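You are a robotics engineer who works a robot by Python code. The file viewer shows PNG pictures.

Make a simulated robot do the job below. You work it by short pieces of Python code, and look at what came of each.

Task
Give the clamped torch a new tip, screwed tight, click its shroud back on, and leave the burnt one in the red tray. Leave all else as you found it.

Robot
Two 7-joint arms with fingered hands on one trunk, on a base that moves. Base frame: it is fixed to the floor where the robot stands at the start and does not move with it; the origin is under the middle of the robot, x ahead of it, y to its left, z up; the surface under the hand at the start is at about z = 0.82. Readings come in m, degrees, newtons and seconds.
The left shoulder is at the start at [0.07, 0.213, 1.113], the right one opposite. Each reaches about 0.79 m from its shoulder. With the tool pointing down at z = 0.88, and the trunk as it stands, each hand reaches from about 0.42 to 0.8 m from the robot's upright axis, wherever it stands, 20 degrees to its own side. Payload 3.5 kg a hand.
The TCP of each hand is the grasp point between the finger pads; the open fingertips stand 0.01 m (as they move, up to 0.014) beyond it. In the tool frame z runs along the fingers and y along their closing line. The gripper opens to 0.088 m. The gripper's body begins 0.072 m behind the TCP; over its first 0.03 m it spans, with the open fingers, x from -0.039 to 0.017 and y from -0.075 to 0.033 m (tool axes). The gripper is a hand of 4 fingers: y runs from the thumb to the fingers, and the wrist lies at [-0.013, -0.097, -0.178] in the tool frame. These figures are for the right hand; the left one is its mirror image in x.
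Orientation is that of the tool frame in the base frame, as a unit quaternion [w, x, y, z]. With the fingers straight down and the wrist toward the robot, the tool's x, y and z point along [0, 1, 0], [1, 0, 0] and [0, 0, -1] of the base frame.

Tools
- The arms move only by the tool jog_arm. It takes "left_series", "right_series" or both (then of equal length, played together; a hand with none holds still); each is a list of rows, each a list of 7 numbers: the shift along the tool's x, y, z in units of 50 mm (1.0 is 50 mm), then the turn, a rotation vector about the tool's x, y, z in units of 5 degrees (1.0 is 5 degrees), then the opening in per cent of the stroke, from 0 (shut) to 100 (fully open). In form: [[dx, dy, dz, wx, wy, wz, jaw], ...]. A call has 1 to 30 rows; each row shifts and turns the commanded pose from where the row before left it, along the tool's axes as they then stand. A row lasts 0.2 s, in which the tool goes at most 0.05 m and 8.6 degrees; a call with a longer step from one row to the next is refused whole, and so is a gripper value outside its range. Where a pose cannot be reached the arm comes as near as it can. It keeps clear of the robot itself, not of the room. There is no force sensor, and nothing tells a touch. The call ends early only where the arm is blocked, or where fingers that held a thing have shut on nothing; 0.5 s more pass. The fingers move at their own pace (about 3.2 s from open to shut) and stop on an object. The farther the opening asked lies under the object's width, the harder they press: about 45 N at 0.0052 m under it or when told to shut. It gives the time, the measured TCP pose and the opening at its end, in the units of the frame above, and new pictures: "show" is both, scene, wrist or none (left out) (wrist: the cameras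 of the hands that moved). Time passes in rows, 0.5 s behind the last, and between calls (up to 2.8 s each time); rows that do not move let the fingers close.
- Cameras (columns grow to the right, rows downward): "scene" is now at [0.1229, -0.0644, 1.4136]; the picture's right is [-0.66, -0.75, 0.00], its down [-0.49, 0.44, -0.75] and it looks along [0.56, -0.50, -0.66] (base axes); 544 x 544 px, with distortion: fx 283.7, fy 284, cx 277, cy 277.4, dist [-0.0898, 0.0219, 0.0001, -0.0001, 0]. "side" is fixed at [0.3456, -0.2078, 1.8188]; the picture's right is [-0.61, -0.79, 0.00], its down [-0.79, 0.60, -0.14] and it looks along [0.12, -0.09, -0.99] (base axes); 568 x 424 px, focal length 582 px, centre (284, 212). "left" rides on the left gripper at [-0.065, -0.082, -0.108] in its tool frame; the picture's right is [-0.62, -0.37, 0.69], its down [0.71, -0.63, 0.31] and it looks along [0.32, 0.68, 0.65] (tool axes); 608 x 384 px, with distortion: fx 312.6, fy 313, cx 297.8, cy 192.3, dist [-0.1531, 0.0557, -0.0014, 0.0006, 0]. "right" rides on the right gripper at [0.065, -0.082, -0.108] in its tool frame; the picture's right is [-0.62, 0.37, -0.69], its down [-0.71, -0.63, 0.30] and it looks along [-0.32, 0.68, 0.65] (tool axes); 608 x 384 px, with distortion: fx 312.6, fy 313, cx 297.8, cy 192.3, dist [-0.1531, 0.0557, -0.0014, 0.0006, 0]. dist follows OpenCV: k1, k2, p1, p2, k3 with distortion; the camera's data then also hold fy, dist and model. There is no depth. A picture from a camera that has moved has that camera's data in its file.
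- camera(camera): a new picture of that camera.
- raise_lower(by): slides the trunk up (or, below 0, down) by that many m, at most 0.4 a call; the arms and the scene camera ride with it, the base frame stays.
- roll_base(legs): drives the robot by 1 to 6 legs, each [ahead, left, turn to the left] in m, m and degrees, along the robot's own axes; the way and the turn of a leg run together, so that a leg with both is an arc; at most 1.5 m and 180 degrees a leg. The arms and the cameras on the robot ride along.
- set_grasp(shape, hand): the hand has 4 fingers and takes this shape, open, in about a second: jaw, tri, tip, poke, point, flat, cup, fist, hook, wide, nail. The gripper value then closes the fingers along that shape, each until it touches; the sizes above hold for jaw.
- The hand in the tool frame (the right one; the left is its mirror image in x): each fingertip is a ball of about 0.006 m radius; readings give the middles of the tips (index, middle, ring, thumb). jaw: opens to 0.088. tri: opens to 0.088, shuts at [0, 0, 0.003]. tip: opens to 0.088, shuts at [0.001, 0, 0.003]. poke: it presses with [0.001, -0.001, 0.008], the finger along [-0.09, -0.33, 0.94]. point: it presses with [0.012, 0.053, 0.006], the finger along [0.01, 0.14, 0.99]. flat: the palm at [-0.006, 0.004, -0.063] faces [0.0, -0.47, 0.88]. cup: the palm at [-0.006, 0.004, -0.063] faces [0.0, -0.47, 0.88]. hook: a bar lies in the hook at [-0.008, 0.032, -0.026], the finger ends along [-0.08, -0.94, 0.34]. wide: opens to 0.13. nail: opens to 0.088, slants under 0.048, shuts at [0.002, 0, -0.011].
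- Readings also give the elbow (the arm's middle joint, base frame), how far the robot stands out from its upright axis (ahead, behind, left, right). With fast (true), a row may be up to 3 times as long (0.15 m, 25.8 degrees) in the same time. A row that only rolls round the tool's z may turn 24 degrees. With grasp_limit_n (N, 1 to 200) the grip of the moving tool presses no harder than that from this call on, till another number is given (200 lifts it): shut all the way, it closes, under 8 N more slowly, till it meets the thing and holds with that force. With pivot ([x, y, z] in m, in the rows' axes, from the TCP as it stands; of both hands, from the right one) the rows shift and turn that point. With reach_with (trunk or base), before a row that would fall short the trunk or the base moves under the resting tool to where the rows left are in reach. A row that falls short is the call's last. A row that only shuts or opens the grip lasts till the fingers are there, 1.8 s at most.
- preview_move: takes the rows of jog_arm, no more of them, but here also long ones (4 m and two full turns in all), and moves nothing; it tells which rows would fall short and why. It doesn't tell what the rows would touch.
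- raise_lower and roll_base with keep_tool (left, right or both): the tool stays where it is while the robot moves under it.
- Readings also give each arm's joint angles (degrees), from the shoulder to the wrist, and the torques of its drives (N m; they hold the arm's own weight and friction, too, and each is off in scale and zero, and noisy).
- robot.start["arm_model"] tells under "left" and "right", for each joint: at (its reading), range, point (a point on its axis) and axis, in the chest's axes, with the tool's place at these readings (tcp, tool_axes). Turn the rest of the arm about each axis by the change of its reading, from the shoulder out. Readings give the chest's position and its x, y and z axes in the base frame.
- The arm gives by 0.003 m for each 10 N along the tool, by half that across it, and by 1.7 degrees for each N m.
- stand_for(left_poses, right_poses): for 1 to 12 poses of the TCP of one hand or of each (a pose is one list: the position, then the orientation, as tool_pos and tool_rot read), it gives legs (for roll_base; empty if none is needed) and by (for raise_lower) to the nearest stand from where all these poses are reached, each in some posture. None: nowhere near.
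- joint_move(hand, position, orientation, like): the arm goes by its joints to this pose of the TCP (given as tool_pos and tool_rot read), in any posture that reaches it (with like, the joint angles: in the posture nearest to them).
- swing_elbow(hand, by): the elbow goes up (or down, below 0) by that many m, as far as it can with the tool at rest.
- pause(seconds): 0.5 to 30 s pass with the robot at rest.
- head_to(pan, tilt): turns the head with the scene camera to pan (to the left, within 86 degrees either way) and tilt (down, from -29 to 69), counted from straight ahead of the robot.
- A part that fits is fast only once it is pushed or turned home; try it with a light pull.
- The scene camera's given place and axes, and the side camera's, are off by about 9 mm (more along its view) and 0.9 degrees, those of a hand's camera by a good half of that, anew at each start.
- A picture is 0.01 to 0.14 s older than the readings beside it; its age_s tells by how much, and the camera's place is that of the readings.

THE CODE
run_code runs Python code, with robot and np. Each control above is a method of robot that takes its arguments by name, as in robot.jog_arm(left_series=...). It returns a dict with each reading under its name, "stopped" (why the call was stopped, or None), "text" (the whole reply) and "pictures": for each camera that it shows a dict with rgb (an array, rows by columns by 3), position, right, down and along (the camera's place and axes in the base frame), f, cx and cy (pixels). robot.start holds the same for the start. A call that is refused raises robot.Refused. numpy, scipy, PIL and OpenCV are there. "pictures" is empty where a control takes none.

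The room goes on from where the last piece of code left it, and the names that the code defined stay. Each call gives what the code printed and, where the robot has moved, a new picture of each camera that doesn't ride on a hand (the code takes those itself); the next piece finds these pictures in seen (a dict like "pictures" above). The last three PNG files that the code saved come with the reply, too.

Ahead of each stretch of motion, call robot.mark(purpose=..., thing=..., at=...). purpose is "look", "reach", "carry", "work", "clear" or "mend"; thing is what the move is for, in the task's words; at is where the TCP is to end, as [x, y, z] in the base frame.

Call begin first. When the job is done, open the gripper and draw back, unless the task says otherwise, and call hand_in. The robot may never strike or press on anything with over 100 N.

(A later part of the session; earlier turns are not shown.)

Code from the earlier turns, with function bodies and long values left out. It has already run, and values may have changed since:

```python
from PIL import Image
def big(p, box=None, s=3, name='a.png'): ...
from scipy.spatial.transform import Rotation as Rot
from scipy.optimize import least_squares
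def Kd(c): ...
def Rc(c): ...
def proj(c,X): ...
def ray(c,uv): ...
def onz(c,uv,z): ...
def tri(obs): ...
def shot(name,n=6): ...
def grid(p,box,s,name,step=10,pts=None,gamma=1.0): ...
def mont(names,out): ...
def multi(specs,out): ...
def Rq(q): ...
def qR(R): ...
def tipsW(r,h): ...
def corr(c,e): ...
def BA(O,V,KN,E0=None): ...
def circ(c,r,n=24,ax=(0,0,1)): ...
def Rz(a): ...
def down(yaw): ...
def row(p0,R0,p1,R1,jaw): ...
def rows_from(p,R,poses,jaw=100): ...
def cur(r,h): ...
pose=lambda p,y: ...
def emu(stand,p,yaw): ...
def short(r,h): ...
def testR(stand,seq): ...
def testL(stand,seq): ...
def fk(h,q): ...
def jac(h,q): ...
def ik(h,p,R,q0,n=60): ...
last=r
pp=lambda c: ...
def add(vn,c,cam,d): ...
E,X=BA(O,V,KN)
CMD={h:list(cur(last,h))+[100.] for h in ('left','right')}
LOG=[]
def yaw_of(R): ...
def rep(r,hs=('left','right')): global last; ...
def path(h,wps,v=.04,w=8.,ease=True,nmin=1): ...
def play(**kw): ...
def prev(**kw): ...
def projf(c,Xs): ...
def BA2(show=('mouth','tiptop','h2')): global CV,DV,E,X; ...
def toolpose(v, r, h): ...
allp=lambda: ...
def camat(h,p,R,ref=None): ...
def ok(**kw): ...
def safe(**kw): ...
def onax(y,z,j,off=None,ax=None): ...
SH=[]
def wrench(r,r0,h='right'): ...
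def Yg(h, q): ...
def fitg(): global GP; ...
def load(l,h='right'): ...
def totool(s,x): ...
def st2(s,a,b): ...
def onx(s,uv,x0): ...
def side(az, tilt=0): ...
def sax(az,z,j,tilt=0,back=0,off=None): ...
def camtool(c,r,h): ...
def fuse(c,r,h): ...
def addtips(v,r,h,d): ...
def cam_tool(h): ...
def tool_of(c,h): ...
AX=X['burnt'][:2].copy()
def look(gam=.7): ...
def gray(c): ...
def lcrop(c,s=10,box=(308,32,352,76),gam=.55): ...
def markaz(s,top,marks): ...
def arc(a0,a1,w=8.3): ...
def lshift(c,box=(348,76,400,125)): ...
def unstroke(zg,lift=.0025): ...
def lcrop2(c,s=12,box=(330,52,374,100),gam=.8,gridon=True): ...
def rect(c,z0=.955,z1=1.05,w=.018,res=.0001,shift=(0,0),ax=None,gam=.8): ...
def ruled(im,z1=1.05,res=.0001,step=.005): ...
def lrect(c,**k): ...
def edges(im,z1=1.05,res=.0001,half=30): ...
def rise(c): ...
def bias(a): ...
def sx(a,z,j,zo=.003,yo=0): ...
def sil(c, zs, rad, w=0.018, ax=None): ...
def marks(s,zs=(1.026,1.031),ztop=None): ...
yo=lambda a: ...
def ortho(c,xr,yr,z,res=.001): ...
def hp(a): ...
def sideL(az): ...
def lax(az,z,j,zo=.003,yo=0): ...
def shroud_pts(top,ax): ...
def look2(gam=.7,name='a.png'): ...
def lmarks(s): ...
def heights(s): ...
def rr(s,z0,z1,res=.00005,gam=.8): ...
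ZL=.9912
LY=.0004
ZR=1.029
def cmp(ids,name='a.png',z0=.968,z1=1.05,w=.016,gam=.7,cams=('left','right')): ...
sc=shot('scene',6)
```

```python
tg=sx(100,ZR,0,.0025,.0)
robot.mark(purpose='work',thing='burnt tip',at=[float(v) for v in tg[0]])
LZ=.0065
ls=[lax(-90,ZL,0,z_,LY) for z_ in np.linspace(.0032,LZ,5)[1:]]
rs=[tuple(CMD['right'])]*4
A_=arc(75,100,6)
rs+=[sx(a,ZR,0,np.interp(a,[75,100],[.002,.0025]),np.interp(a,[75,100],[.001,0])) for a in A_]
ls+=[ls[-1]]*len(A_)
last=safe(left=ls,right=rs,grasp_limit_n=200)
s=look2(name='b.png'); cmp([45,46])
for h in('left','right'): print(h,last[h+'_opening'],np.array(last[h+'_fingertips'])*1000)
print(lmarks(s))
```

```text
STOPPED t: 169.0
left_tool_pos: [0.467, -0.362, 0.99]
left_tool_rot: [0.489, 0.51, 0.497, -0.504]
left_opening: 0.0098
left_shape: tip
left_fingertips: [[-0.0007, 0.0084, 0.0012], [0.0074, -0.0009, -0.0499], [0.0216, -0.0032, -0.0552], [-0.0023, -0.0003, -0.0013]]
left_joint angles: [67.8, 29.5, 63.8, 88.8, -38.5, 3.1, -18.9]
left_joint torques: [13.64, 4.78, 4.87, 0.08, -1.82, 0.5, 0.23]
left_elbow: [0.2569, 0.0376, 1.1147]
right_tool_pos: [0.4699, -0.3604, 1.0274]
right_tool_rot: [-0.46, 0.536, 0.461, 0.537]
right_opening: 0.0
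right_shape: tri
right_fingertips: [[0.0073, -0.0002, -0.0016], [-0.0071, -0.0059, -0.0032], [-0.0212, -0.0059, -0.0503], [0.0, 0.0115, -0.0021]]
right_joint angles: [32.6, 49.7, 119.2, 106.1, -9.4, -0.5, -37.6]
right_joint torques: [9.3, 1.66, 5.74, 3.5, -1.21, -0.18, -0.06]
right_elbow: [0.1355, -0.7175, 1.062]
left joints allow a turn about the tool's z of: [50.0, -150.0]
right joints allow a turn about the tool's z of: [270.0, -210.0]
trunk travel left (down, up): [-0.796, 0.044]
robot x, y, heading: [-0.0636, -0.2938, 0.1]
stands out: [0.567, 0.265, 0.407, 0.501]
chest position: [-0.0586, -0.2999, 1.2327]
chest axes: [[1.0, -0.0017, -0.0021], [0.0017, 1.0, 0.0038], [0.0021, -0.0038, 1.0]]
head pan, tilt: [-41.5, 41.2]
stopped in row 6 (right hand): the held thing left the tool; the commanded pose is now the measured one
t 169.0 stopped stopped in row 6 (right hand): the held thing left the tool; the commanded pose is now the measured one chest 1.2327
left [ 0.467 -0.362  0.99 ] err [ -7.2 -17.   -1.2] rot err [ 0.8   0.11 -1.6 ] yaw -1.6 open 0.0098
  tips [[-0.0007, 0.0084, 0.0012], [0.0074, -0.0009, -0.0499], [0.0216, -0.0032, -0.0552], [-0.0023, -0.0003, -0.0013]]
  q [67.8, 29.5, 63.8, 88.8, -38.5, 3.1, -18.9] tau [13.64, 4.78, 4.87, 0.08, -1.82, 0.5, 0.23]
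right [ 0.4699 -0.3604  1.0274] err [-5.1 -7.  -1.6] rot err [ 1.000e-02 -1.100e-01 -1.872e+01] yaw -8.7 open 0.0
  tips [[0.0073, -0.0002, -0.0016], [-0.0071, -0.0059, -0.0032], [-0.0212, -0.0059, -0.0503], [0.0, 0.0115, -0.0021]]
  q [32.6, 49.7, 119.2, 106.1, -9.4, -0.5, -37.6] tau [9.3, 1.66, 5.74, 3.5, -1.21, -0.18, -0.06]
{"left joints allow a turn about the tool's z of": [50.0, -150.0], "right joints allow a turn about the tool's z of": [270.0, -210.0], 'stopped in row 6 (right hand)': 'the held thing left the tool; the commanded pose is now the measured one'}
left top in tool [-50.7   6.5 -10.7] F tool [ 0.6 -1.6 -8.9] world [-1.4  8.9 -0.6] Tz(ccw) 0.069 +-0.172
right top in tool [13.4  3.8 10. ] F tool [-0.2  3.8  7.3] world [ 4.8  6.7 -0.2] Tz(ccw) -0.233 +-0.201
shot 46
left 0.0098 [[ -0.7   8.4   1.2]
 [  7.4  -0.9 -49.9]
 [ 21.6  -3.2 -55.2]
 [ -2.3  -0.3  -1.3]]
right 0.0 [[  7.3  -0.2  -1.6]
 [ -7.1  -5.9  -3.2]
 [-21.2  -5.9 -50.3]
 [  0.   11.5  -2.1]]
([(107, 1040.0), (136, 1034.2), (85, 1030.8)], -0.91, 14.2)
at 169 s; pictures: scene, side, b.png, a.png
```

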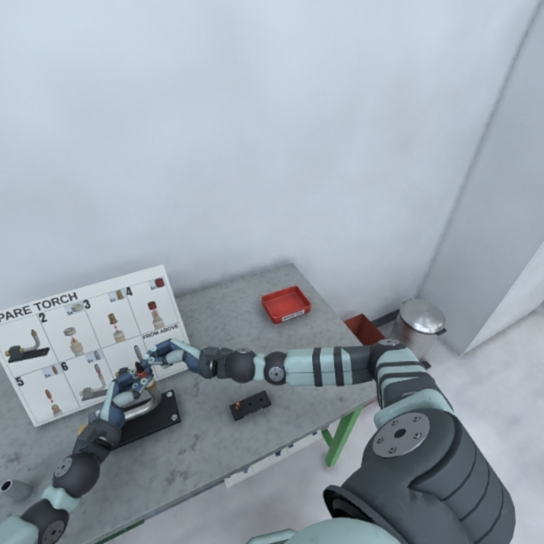

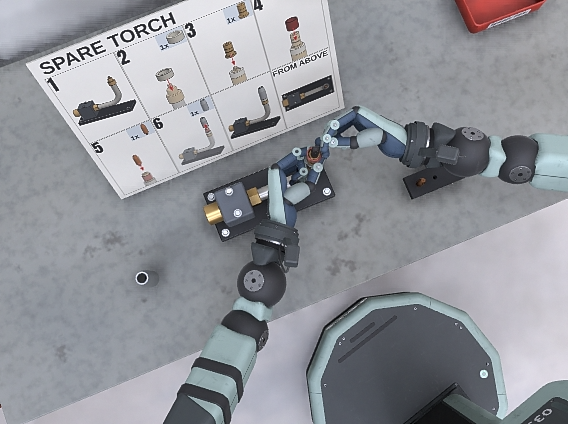

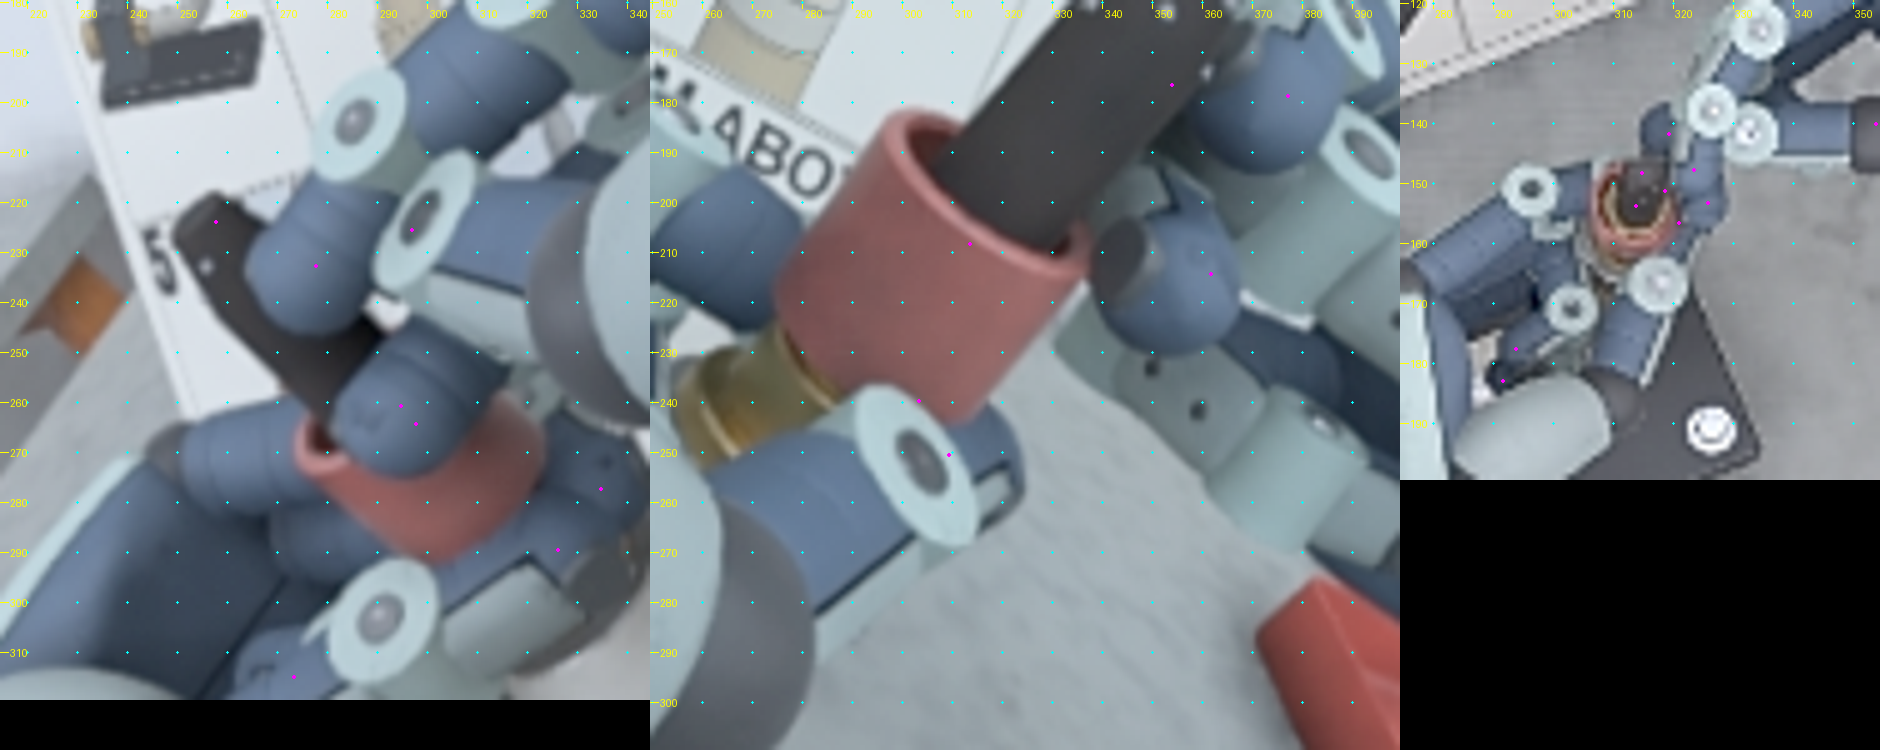

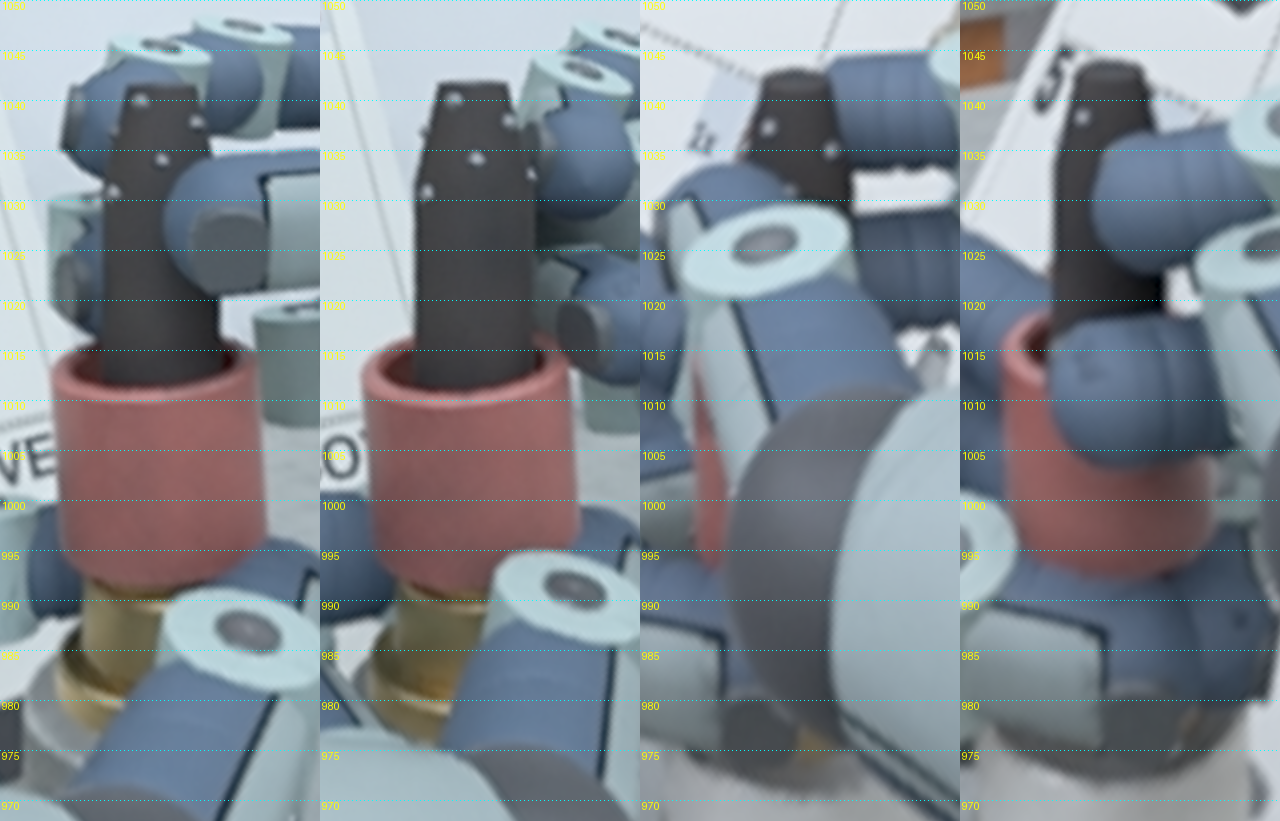

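```python
r=robot.camera(camera='left')
print(r['text'][:1500])
print([k for k in r])
Image.fromarray(np.vstack([SH[46]['left']['rgb'],SH[46]['right']['rgb']])).resize((1216,1536),Image.LANCZOS).save('b.png')
big(SH[46]['side'],(265,110,375,220),9,'a.png')
print(len(LOG),type(LOG[-1]))
print(robot.preview_move(left_series=[[0,0,0,0,0,0,0]],right_series=[[0,0,0,0,0,0,0]]))
```

```text
taken
['stopped', 'text', 'taken', 'pictures']
66 <class 'dict'>
{'stopped': None, 'text': 'every row is in reach\nleft fingertips at the last pose, as now bent (base frame): [[0.477, -0.359, 0.992], [0.469, -0.308, 0.984], [0.467, -0.303, 0.97], [0.469, -0.357, 0.993]]\nright fingertips at the last pose, as now bent (base frame): [[0.471, -0.36, 1.034], [0.465, -0.36, 1.019], [0.457, -0.406, 1.006], [0.482, -0.362, 1.027]]', 'every row is in reach': '', 'left fingertips at the last pose, as now bent (base frame)': [[0.477, -0.359, 0.992], [0.469, -0.308, 0.984], [0.467, -0.303, 0.97], [0.469, -0.357, 0.993]], 'right fingertips at the last pose, as now bent (base frame)': [[0.471, -0.36, 1.034], [0.465, -0.36, 1.019], [0.457, -0.406, 1.006], [0.482, -0.362, 1.027]], 'pictures': {}}
at 169 s; pictures: scene, side, b.png, a.png
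```

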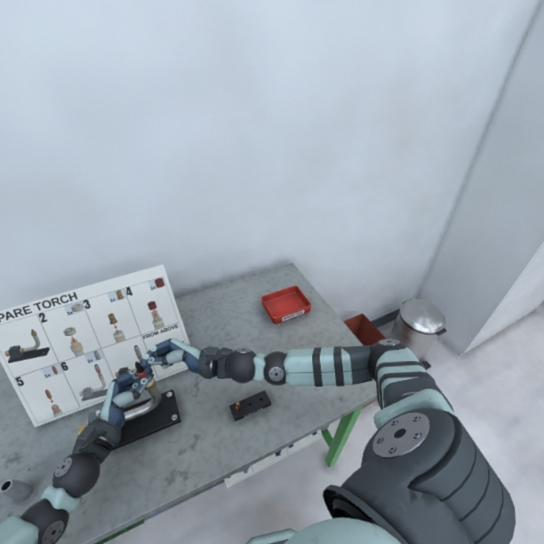

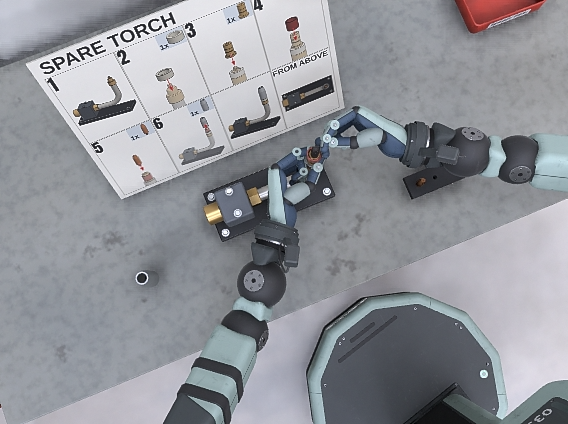

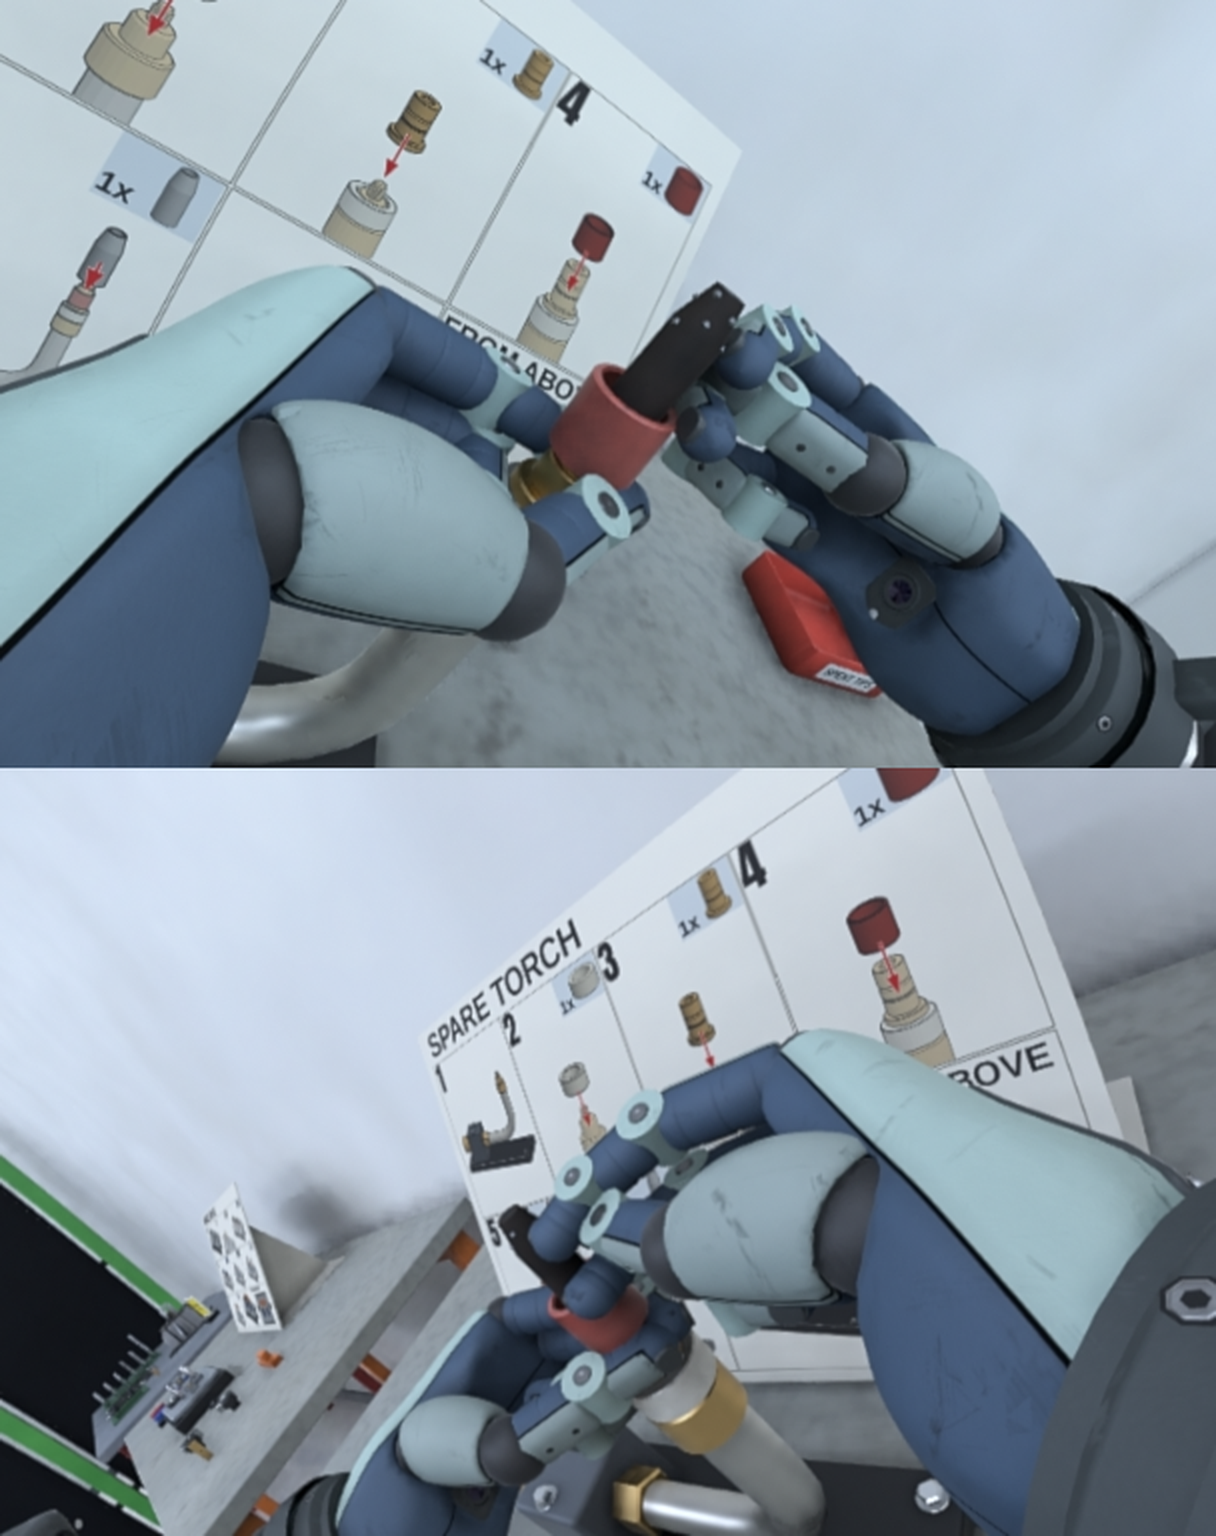

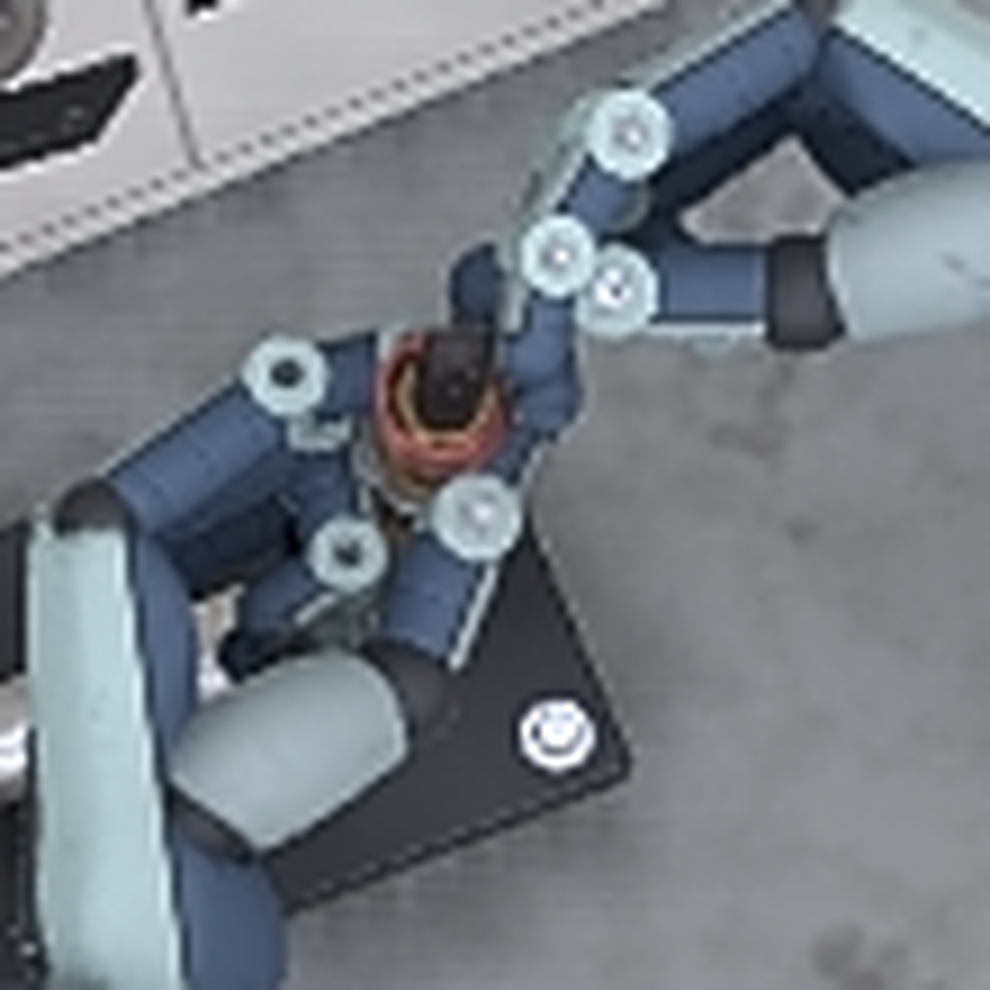

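```python
def sync(n=30,hs=('left','right')):
    rg=np.random.default_rng(1); D={h:[] for h in hs}
    for i in range(n):
        rw={h:np.r_[rg.uniform(-1.2,1.2,2),rg.uniform(-2.2,-.8),rg.uniform(-3,3,2),rg.uniform(-7,7),0] for h in hs}
        r=robot.preview_move(**{h+'_series':[[float(x) for x in rw[h]]] for h in hs})
        if not r['text'].startswith('every row'): continue
        for h in hs: D[h].append((rw[h],np.array(r[h+' fingertips at the last pose, as now bent (base frame)'])))
    r=robot.preview_move(**{h+'_series':[[0,0,0,0,0,0,0]] for h in hs})
    for h in hs:
        D[h].append((np.zeros(7),np.array(r[h+' fingertips at the last pose, as now bent (base frame)'])))
        p,R=cur(last,h); ft=np.array(last[h+'_fingertips'])
        def f(x):
            R0=Rot.from_rotvec(x[3:6]).as_matrix()@R; o=[x[6:]*2]
            for w,t in D[h]:
                R1=R0@Rot.from_rotvec(np.radians(5*w[3:6])).as_matrix(); o.append((p+x[:3]+R0@w[:3]*.05+(ft+x[6:].reshape(4,3))@R1.T-t).ravel())
            return np.concatenate(o)
        s_=least_squares(f,np.zeros(18)); x=s_.x
        print(h,len(D[h]),'cmd-meas mm',np.round(x[:3]*1000,2),'deg',np.round(np.degrees(x[3:6]),2),'rms',np.std(s_.fun)*1000)
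        CMD[h]=[p+x[:3],Rot.from_rotvec(x[3:6]).as_matrix()@R,CMD[h][2]]
sync()
for h in('left','right'):
    print(h,CMD[h][0],'axis in cmd tool',np.round(CMD[h][1].T@(np.r_[AX,CMD[h][0][2]]-CMD[h][0])*1000,1))
    pf,Rf=SH[46][h]['tool']; print('   in measured tool',np.round(Rf.T@(np.r_[AX,pf[2]]-pf)*1000,1))
print(X['burnt'])
for i,l in enumerate(LOG):
    if l.get('right_shape')=='tri' and l['right_opening']<.014 and i>15:
        p,R=cur(l,'right'); 
        if abs(R[2,2])<.3: print(i,l['t'],'az %.0f'%np.degrees(np.arctan2(R[1,2],R[0,2])),np.round(R.T@(np.r_[AX,p[2]]-p)*1000,1)[1:],'z',p[2],l['right_opening'],np.round(np.array(l['right_fingertips'])[[0,1,3],1:].ravel()*1000,1),load(l)[:28])
```

```text
left 31 cmd-meas mm [1.95 3.81 0.8 ] deg [-0.55  0.09  0.25] rms 0.3031195432198093
right 31 cmd-meas mm [ 1.07  2.41 -0.49] deg [-0.11 -0.04 -0.2 ] rms 0.307720082751279
left [ 0.46895058 -0.35818737  0.99079896] axis in cmd tool [ 0.   5.5 -6.8]
   in measured tool [  0.1   6.6 -10. ]
right [ 0.47096504 -0.35798572  1.02690695] axis in cmd tool [0.  2.6 7. ]
   in measured tool [-0.   3.7 10. ]
[ 0.47461146 -0.35146911  1.04085887]
23 56.9 az 45 [-0.2 -1.5] z 1.0236 0.0044 [ 7.9  2.6  9.   2.5 -7.8  2.2] F tool [-0.1 -0.6 -3.6] worl
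24 58.6 az 75 [  3.5 -10. ] z 1.0244 0.002 [ 6.   3.1  3.4  1.1 -0.7 -0.1] F tool [  0.5   1.1 -17.8] w
26 62.0 az 75 [0.6 5.8] z 1.0233 0.0044 [ 8.4  3.1  9.1  2.8 -7.6  0.7] F tool [-0.3  1.1  0.6] worl
27 63.4 az 94 [-0.6  5. ] z 1.0237 0.004 [ 8.   2.2  7.7  1.7 -8.7  2. ] F tool [-0.9  2.9 10.7] worl
28 64.9 az 125 [0.3 4.8] z 1.0233 0.0039 [ 8.   2.2  7.6  1.9 -8.7  2. ] F tool [-1.9  1.5  9.3] worl
29 66.0 az 138 [-0.5  6.9] z 1.0226 0.0047 [ 6.6  2.6  8.4  3.2 -9.6  2.4] F tool [-0.8 -0.3  3.1] worl
31 73.5 az 135 [0.1 4.9] z 1.0257 0.0107 [10.1  3.5  9.6  2.8 -9.2  0.8] F tool [ 0.7  2.3 -0.7] worl
32 78.9 az 28 [0.4 2.7] z 1.0234 0.0058 [ 9.2  4.3  9.7  2.7 -9.4  2.1] F tool [ 0.5 -1.8  0.9] worl
33 82.2 az 135 [-0.1  3.4] z 1.026 0.0062 [ 8.5  3.4 10.1  2.9 -9.4  2.1] F tool [ 2.8 -3.  -1. ] worl
34 85.6 az 28 [-0.5  4.2] z 1.0251 0.0053 [ 8.5  3.4  8.4  3.2 -9.4  2.1] F tool [-1.2  0.4  1.6] worl
38 102.4 az 59 [ 1.1 -1.3] z 0.9961 0.0097 [ 12.8   4.   12.9   3.  -10.1   1.3] F tool [ -0.6  -2.5 -10.1] w
39 103.5 az 58 [ 1.6 -3.3] z 0.995 0.0112 [ 11.6   3.3  11.8   2.7 -11.1   2.1] F tool [-4.6 -0.4 -4.9] worl
41 109.0 az 65 [-0.8  4.4] z 1.0238 0.007 [  9.1   3.3   8.7   3.2 -10.4   2.8] F tool [ 0.9 -2.1  0.2] worl
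42 111.4 az 135 [0.9 4.1] z 1.0231 0.0067 [  8.9   3.5   8.7   3.2 -10.1   3. ] F tool [-2.6  0.1  1.1] worl
50 130.4 az 80 [-0.9  4.3] z 1.023 0.0057 [ 8.4  2.9  9.   3.  -7.4  1. ] F tool [-0.1  1.4  3.9] worl
51 131.8 az 105 [-0.8  3. ] z 1.0231 0.0056 [ 8.   2.5  8.3  2.9 -8.5  0.6] F tool [ 0.3 -1.5  1.8] worl
52 133.2 az 135 [-1.2  2.1] z 1.0231 0.0072 [  8.    2.5   8.5   3.3 -10.5   2.7] F tool [-0.1 -2.9  0.9] worl
53 138.9 az 42 [0.5 3.1] z 1.0253 0.0067 [ 9.4  3.6 10.   3.7 -9.2  1.3] F tool [ 1.2 -3.5 -1.4] worl
54 141.9 az 135 [-0.8  1.6] z 1.0237 0.0069 [  7.4   3.2   8.4   2.4 -11.5   3.7] F tool [-0.5 -1.8  0.7] worl
55 145.9 az 45 [1.8 2.7] z 1.0235 0.0055 [10.2  4.7 10.5  4.3 -8.9  2.2] F tool [-2.  -1.6 -2.4] worl
58 152.9 az 45 [-0.6  4.5] z 1.0312 0.0099 [ 7.8  1.7 10.   2.7 -7.7  0.6] F tool [-0.3  1.7  0.6] worl
63 165.3 az 45 [1.1 2.6] z 1.029 0.0094 [ 8.5  2.1 10.   2.1 -8.5  0.8] F tool [ 1.2  2.3 -2. ] worl
64 167.0 az 75 [1.2 2.7] z 1.0297 0.0081 [ 7.9  1.9  8.8  2.2 -8.5  0.8] F tool [-2.5  2.8 -2.1] worl
65 169.0 az 81 [3.3 9.5] z 1.0274 0.0 [-0.2 -1.6 -5.9 -3.2 11.5 -2.1] F tool [-0.2  3.8  7.3] worl
at 169 s; pictures: scene, side
```

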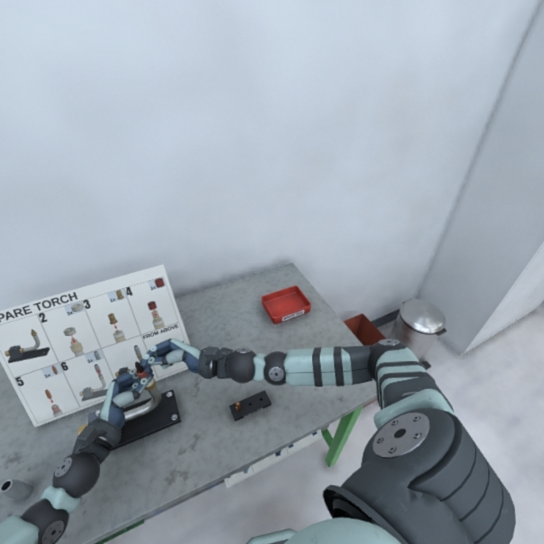

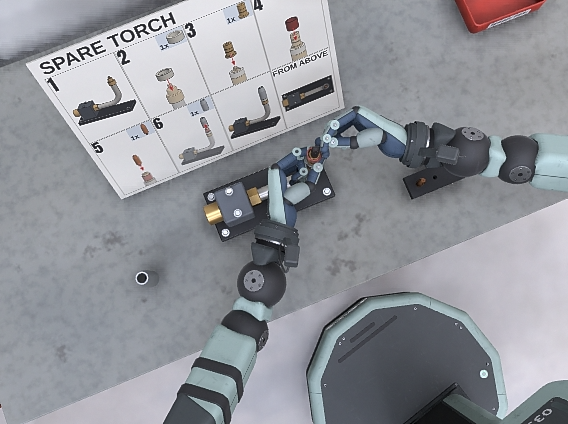

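```python
ZL=.9905; LY=.0012; LZ=.0033; ZR=1.028
tg=sx(137,ZR,22,.003,yo(137))
robot.mark(purpose='mend',thing='burnt tip',at=[float(v) for v in tg[0]])
ls=[lax(a,ZL,j,z_/1000,y_/1000) for a,y_,z_,j in [(-91.2,5.5,-8,4),(-91,4.5,-8,4),(-90.7,3,-7.5,4),(-90.4,2,-6.5,8),(-90,1.2,-5,8),(-90,1.2,-3,12),(-90,1.2,-1,12),(-90,1.2,1.5,16),(-90,1.2,3.3,16)]]
rs=[sx(82,1.0275,8,.013,.002),sx(83,1.029,16,.015,.001),sx(86,1.03,22,.015,0),sx(92,1.03,22,.014,0)]
A_=[100,108,116,124,131,135,137]
rs+=[sx(a,z_,22,zo_,yo(a)) for a,z_,zo_ in zip(A_,[1.03,1.03,1.0295,1.029,1.0285,ZR,ZR],[.012,.010,.008,.006,.004,.0032,.003])]
ls+=[ls[-1]]*(len(rs)-len(ls))
last=safe(left=ls,right=rs,grasp_limit_n=6)
s=look2(name='b.png'); cmp([46,47])
print(lmarks(s),marks(s))
```

```text
t 172.3 stopped None chest 1.2318
left [ 0.4727 -0.3479  0.9908] err [-0.7  0.3  0.3] rot err [-0.29  0.06  0.06] yaw 0.1 open 0.0156
  tips [[-0.0007, 0.0119, 0.0023], [0.0068, -0.0029, -0.0449], [0.0215, -0.0055, -0.0517], [-0.0007, -0.0115, 0.0018]]
  q [67.2, 30.7, 63.7, 89.0, -40.0, 3.3, -18.8] tau [12.89, 0.8, 4.98, 0.58, -1.1, 0.16, -0.02]
right [ 0.4776 -0.3522  1.0275] err [ 1.3  0.1 -0.5] rot err [-0.03 -0.08 -0.15] yaw 46.8 open 0.0198
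  tips [[0.0086, 0.0154, 0.0048], [-0.0072, 0.015, 0.0025], [-0.0214, -0.0062, -0.0458], [-0.0001, -0.0167, 0.0022]]
  q [70.5, 23.0, 88.5, 39.6, 17.3, -82.5, -37.4] tau [14.34, 0.87, 4.45, 0.39, -0.66, -0.42, -0.07]
{"left joints allow a turn about the tool's z of": [50.0, -150.0], "right joints allow a turn about the tool's z of": [80.0, -10.0]}
left top in tool [-50.8   1.3   3.7] F tool [ 2.3  0.8 -0.2] world [ 0.8  0.2 -2.3] Tz(ccw) 0.021 +-0.171
right top in tool [12.8 -0.7  2.9] F tool [-0.2 -2.1  1.7] world [-2.6 -0.4 -0.2] Tz(ccw) -0.463 +-0.383
shot 47
([(147, 1034.7), (94, 1031.3)], -0.44, 10.99) ([(320, 1039.4), (272, 1035.4)], 0.18, 11.8)
at 172 s; pictures: scene, side, b.png, a.png
```

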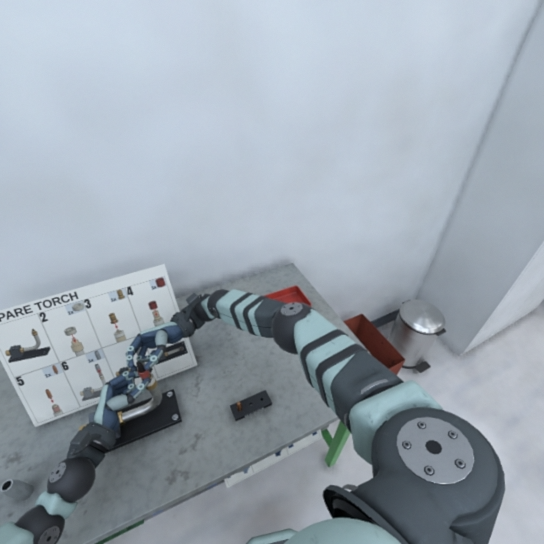

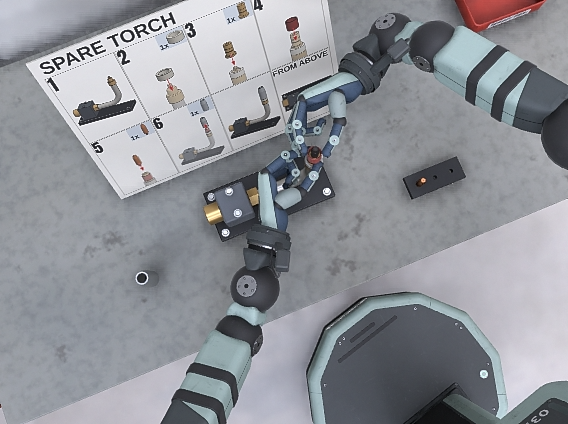

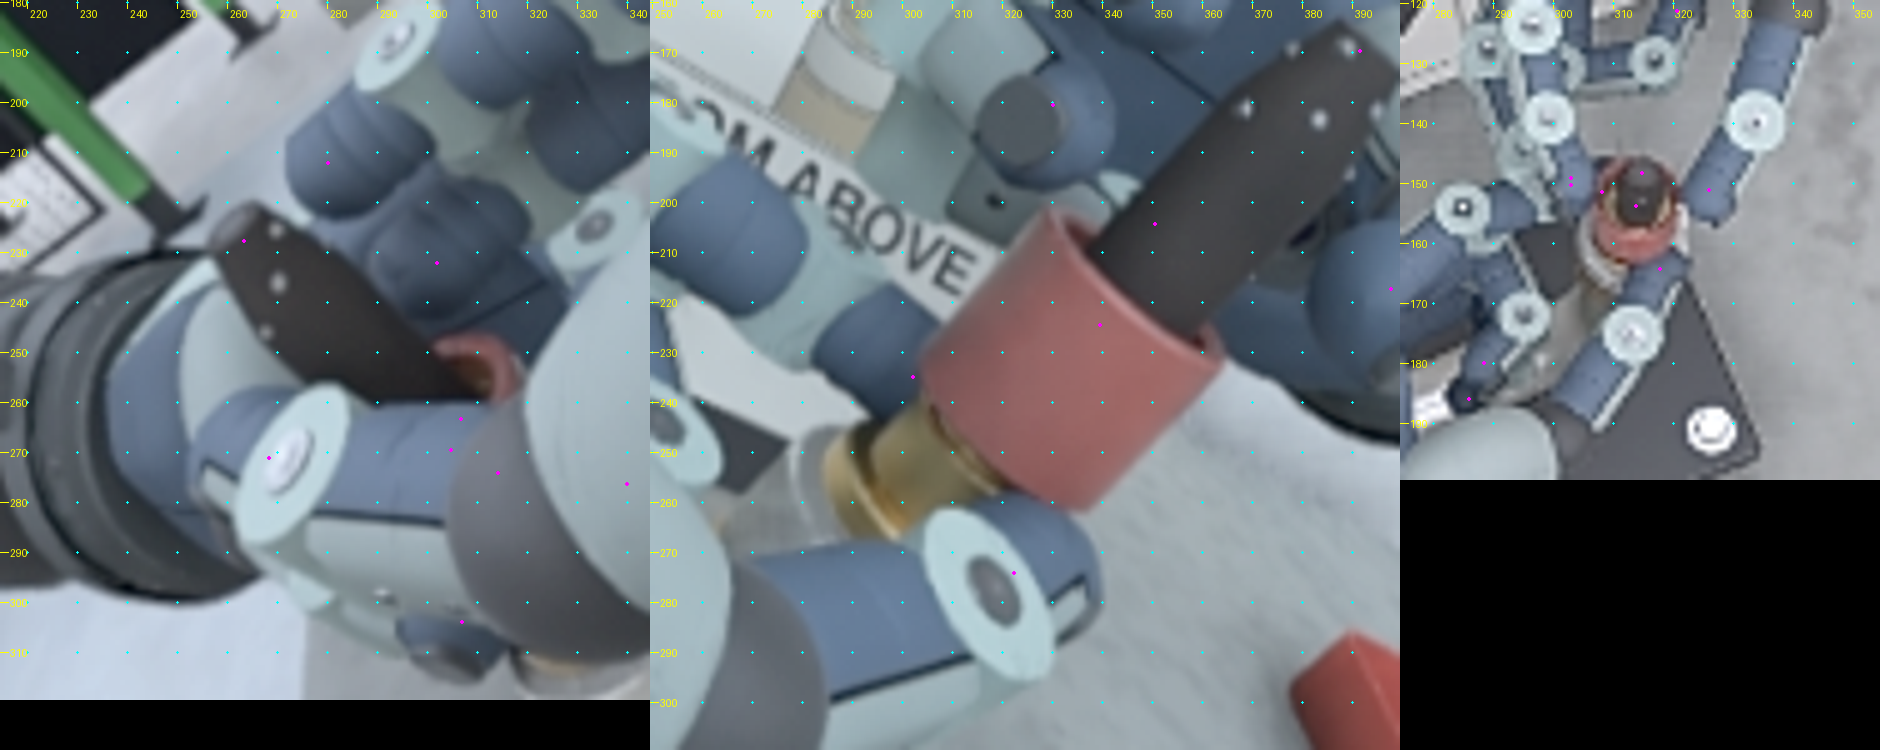

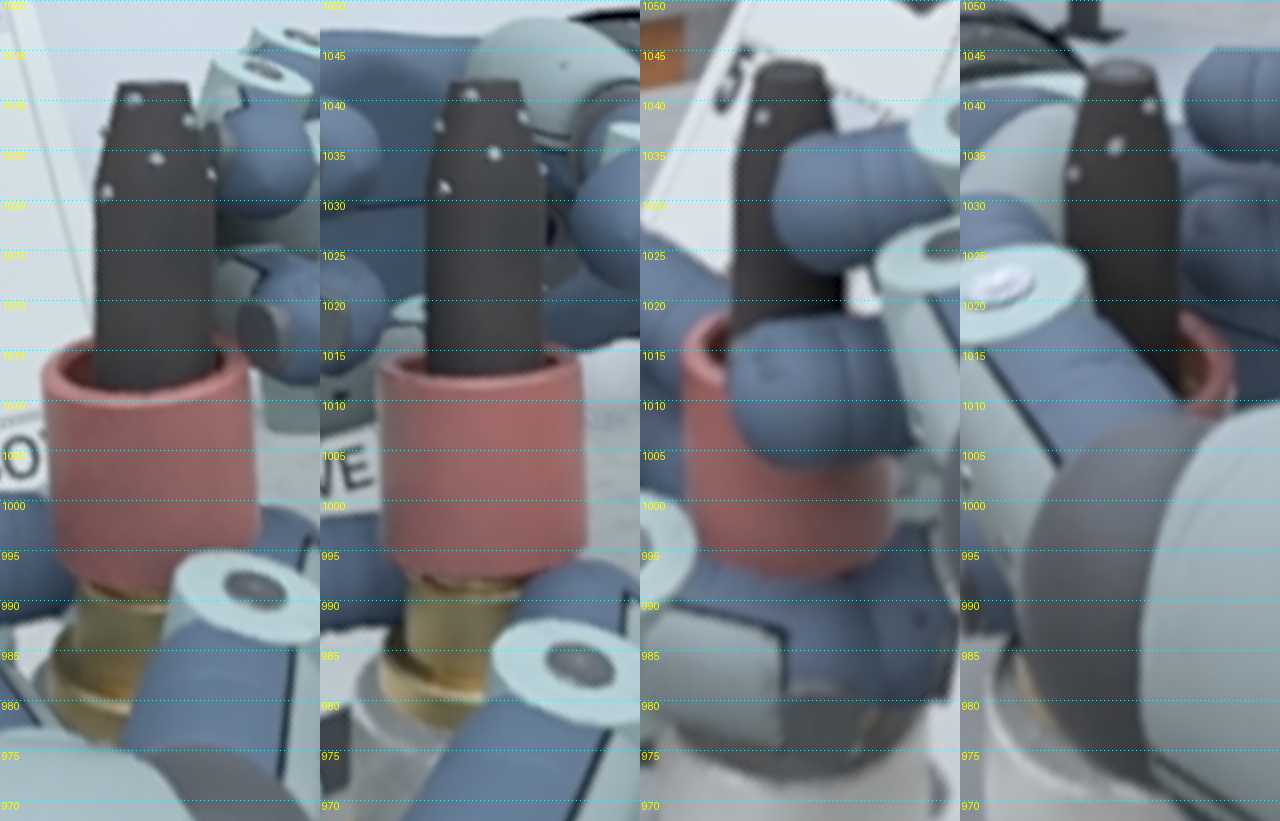

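```python
for i in range(4,14):
    try:
        p_,R_=cur(SH[i]['r'],'right')
        if abs(R_[2,2])<.3: print(i,SH[i]['r']['t'],marks(SH[i])[0])
    except Exception as e: print(i,'err',e)
ZL=.9912
def rp(a,j,zo=.003,z=None): return sx(a,ZR if z is None else z,j,zo,yo(a))
robot.mark(purpose='mend',thing='tip holder',at=[float(v) for v in rp(42,0)[0]])
rs=[rp(137,0)]+[rp(a,0) for a in arc(137,42)]
last=safe(left=[lax(-90,ZL,16,LZ,.0008)]*len(rs),right=rs,grasp_limit_n=14)
s=look2(name='b.png'); cmp([47,48])
print(lmarks(s),marks(s))
```

```text
9 54.5 [(222, 1036.0), (173, 1032.3)]
10 56.9 [(148, 1038.7), (225, 1036.1), (173, 1032.2), (148, 1026.0), (170, 1026.0)]
11 58.6 [(221, 1035.7), (170, 1032.6), (252, 1030.0), (201, 1027.2)]
12 60.5 [(221, 1036.2), (172, 1033.1), (254, 1030.4)]
13 62.0 [(225, 1036.0), (177, 1032.9), (259, 1030.2), (221, 1026.0)]
t 176.4 stopped None chest 1.2314
left [ 0.4735 -0.3471  0.9914] err [-0.3  1.1  0.2] rot err [-0.4   0.17  0.06] yaw 0.1 open 0.0128
  tips [[-0.0003, 0.0114, 0.0027], [0.0067, -0.0028, -0.0435], [0.0212, -0.0047, -0.0496], [-0.0013, -0.0114, 0.0015]]
  q [67.3, 30.8, 63.7, 89.0, -39.9, 3.2, -18.6] tau [13.04, -0.36, 5.66, 1.14, -1.3, -0.12, -0.01]
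right [ 0.4739 -0.3528  1.0275] err [ 1.8 -0.1 -0.5] rot err [-0.25  0.42  0.02] yaw -48.0 open 0.0045
  tips [[0.0092, 0.0082, 0.0041], [-0.0071, 0.0096, 0.004], [-0.0209, -0.0032, -0.0545], [0.0011, -0.0088, 0.0018]]
  q [17.1, 23.9, 118.9, 114.1, -56.6, 28.3, -84.6] tau [5.9, -0.67, 2.14, 4.92, -0.17, -0.93, -0.08]
{"left joints allow a turn about the tool's z of": [50.0, -150.0], "right joints allow a turn about the tool's z of": [40.0, -160.0]}
left top in tool [-50.3   0.5   5.4] F tool [1.1 0.5 1.6] world [ 0.5 -1.7 -1.1] Tz(ccw) 0.034 +-0.171
right top in tool [13.1  0.2  2. ] F tool [ 0.6 -4.4 -3.3] world [-5.4  1.1  0.6] Tz(ccw) -0.562 +-0.283
shot 48
([(114, 1038.4), (146, 1032.2), (128, 1031.9), (145, 1028.7), (113, 1026.9)], -0.53, 12.38) ([(216, 1039.5), (173, 1035.1), (185, 1026.0)], 0.89, 9.5)
at 176 s; pictures: scene, side, b.png, a.png
```

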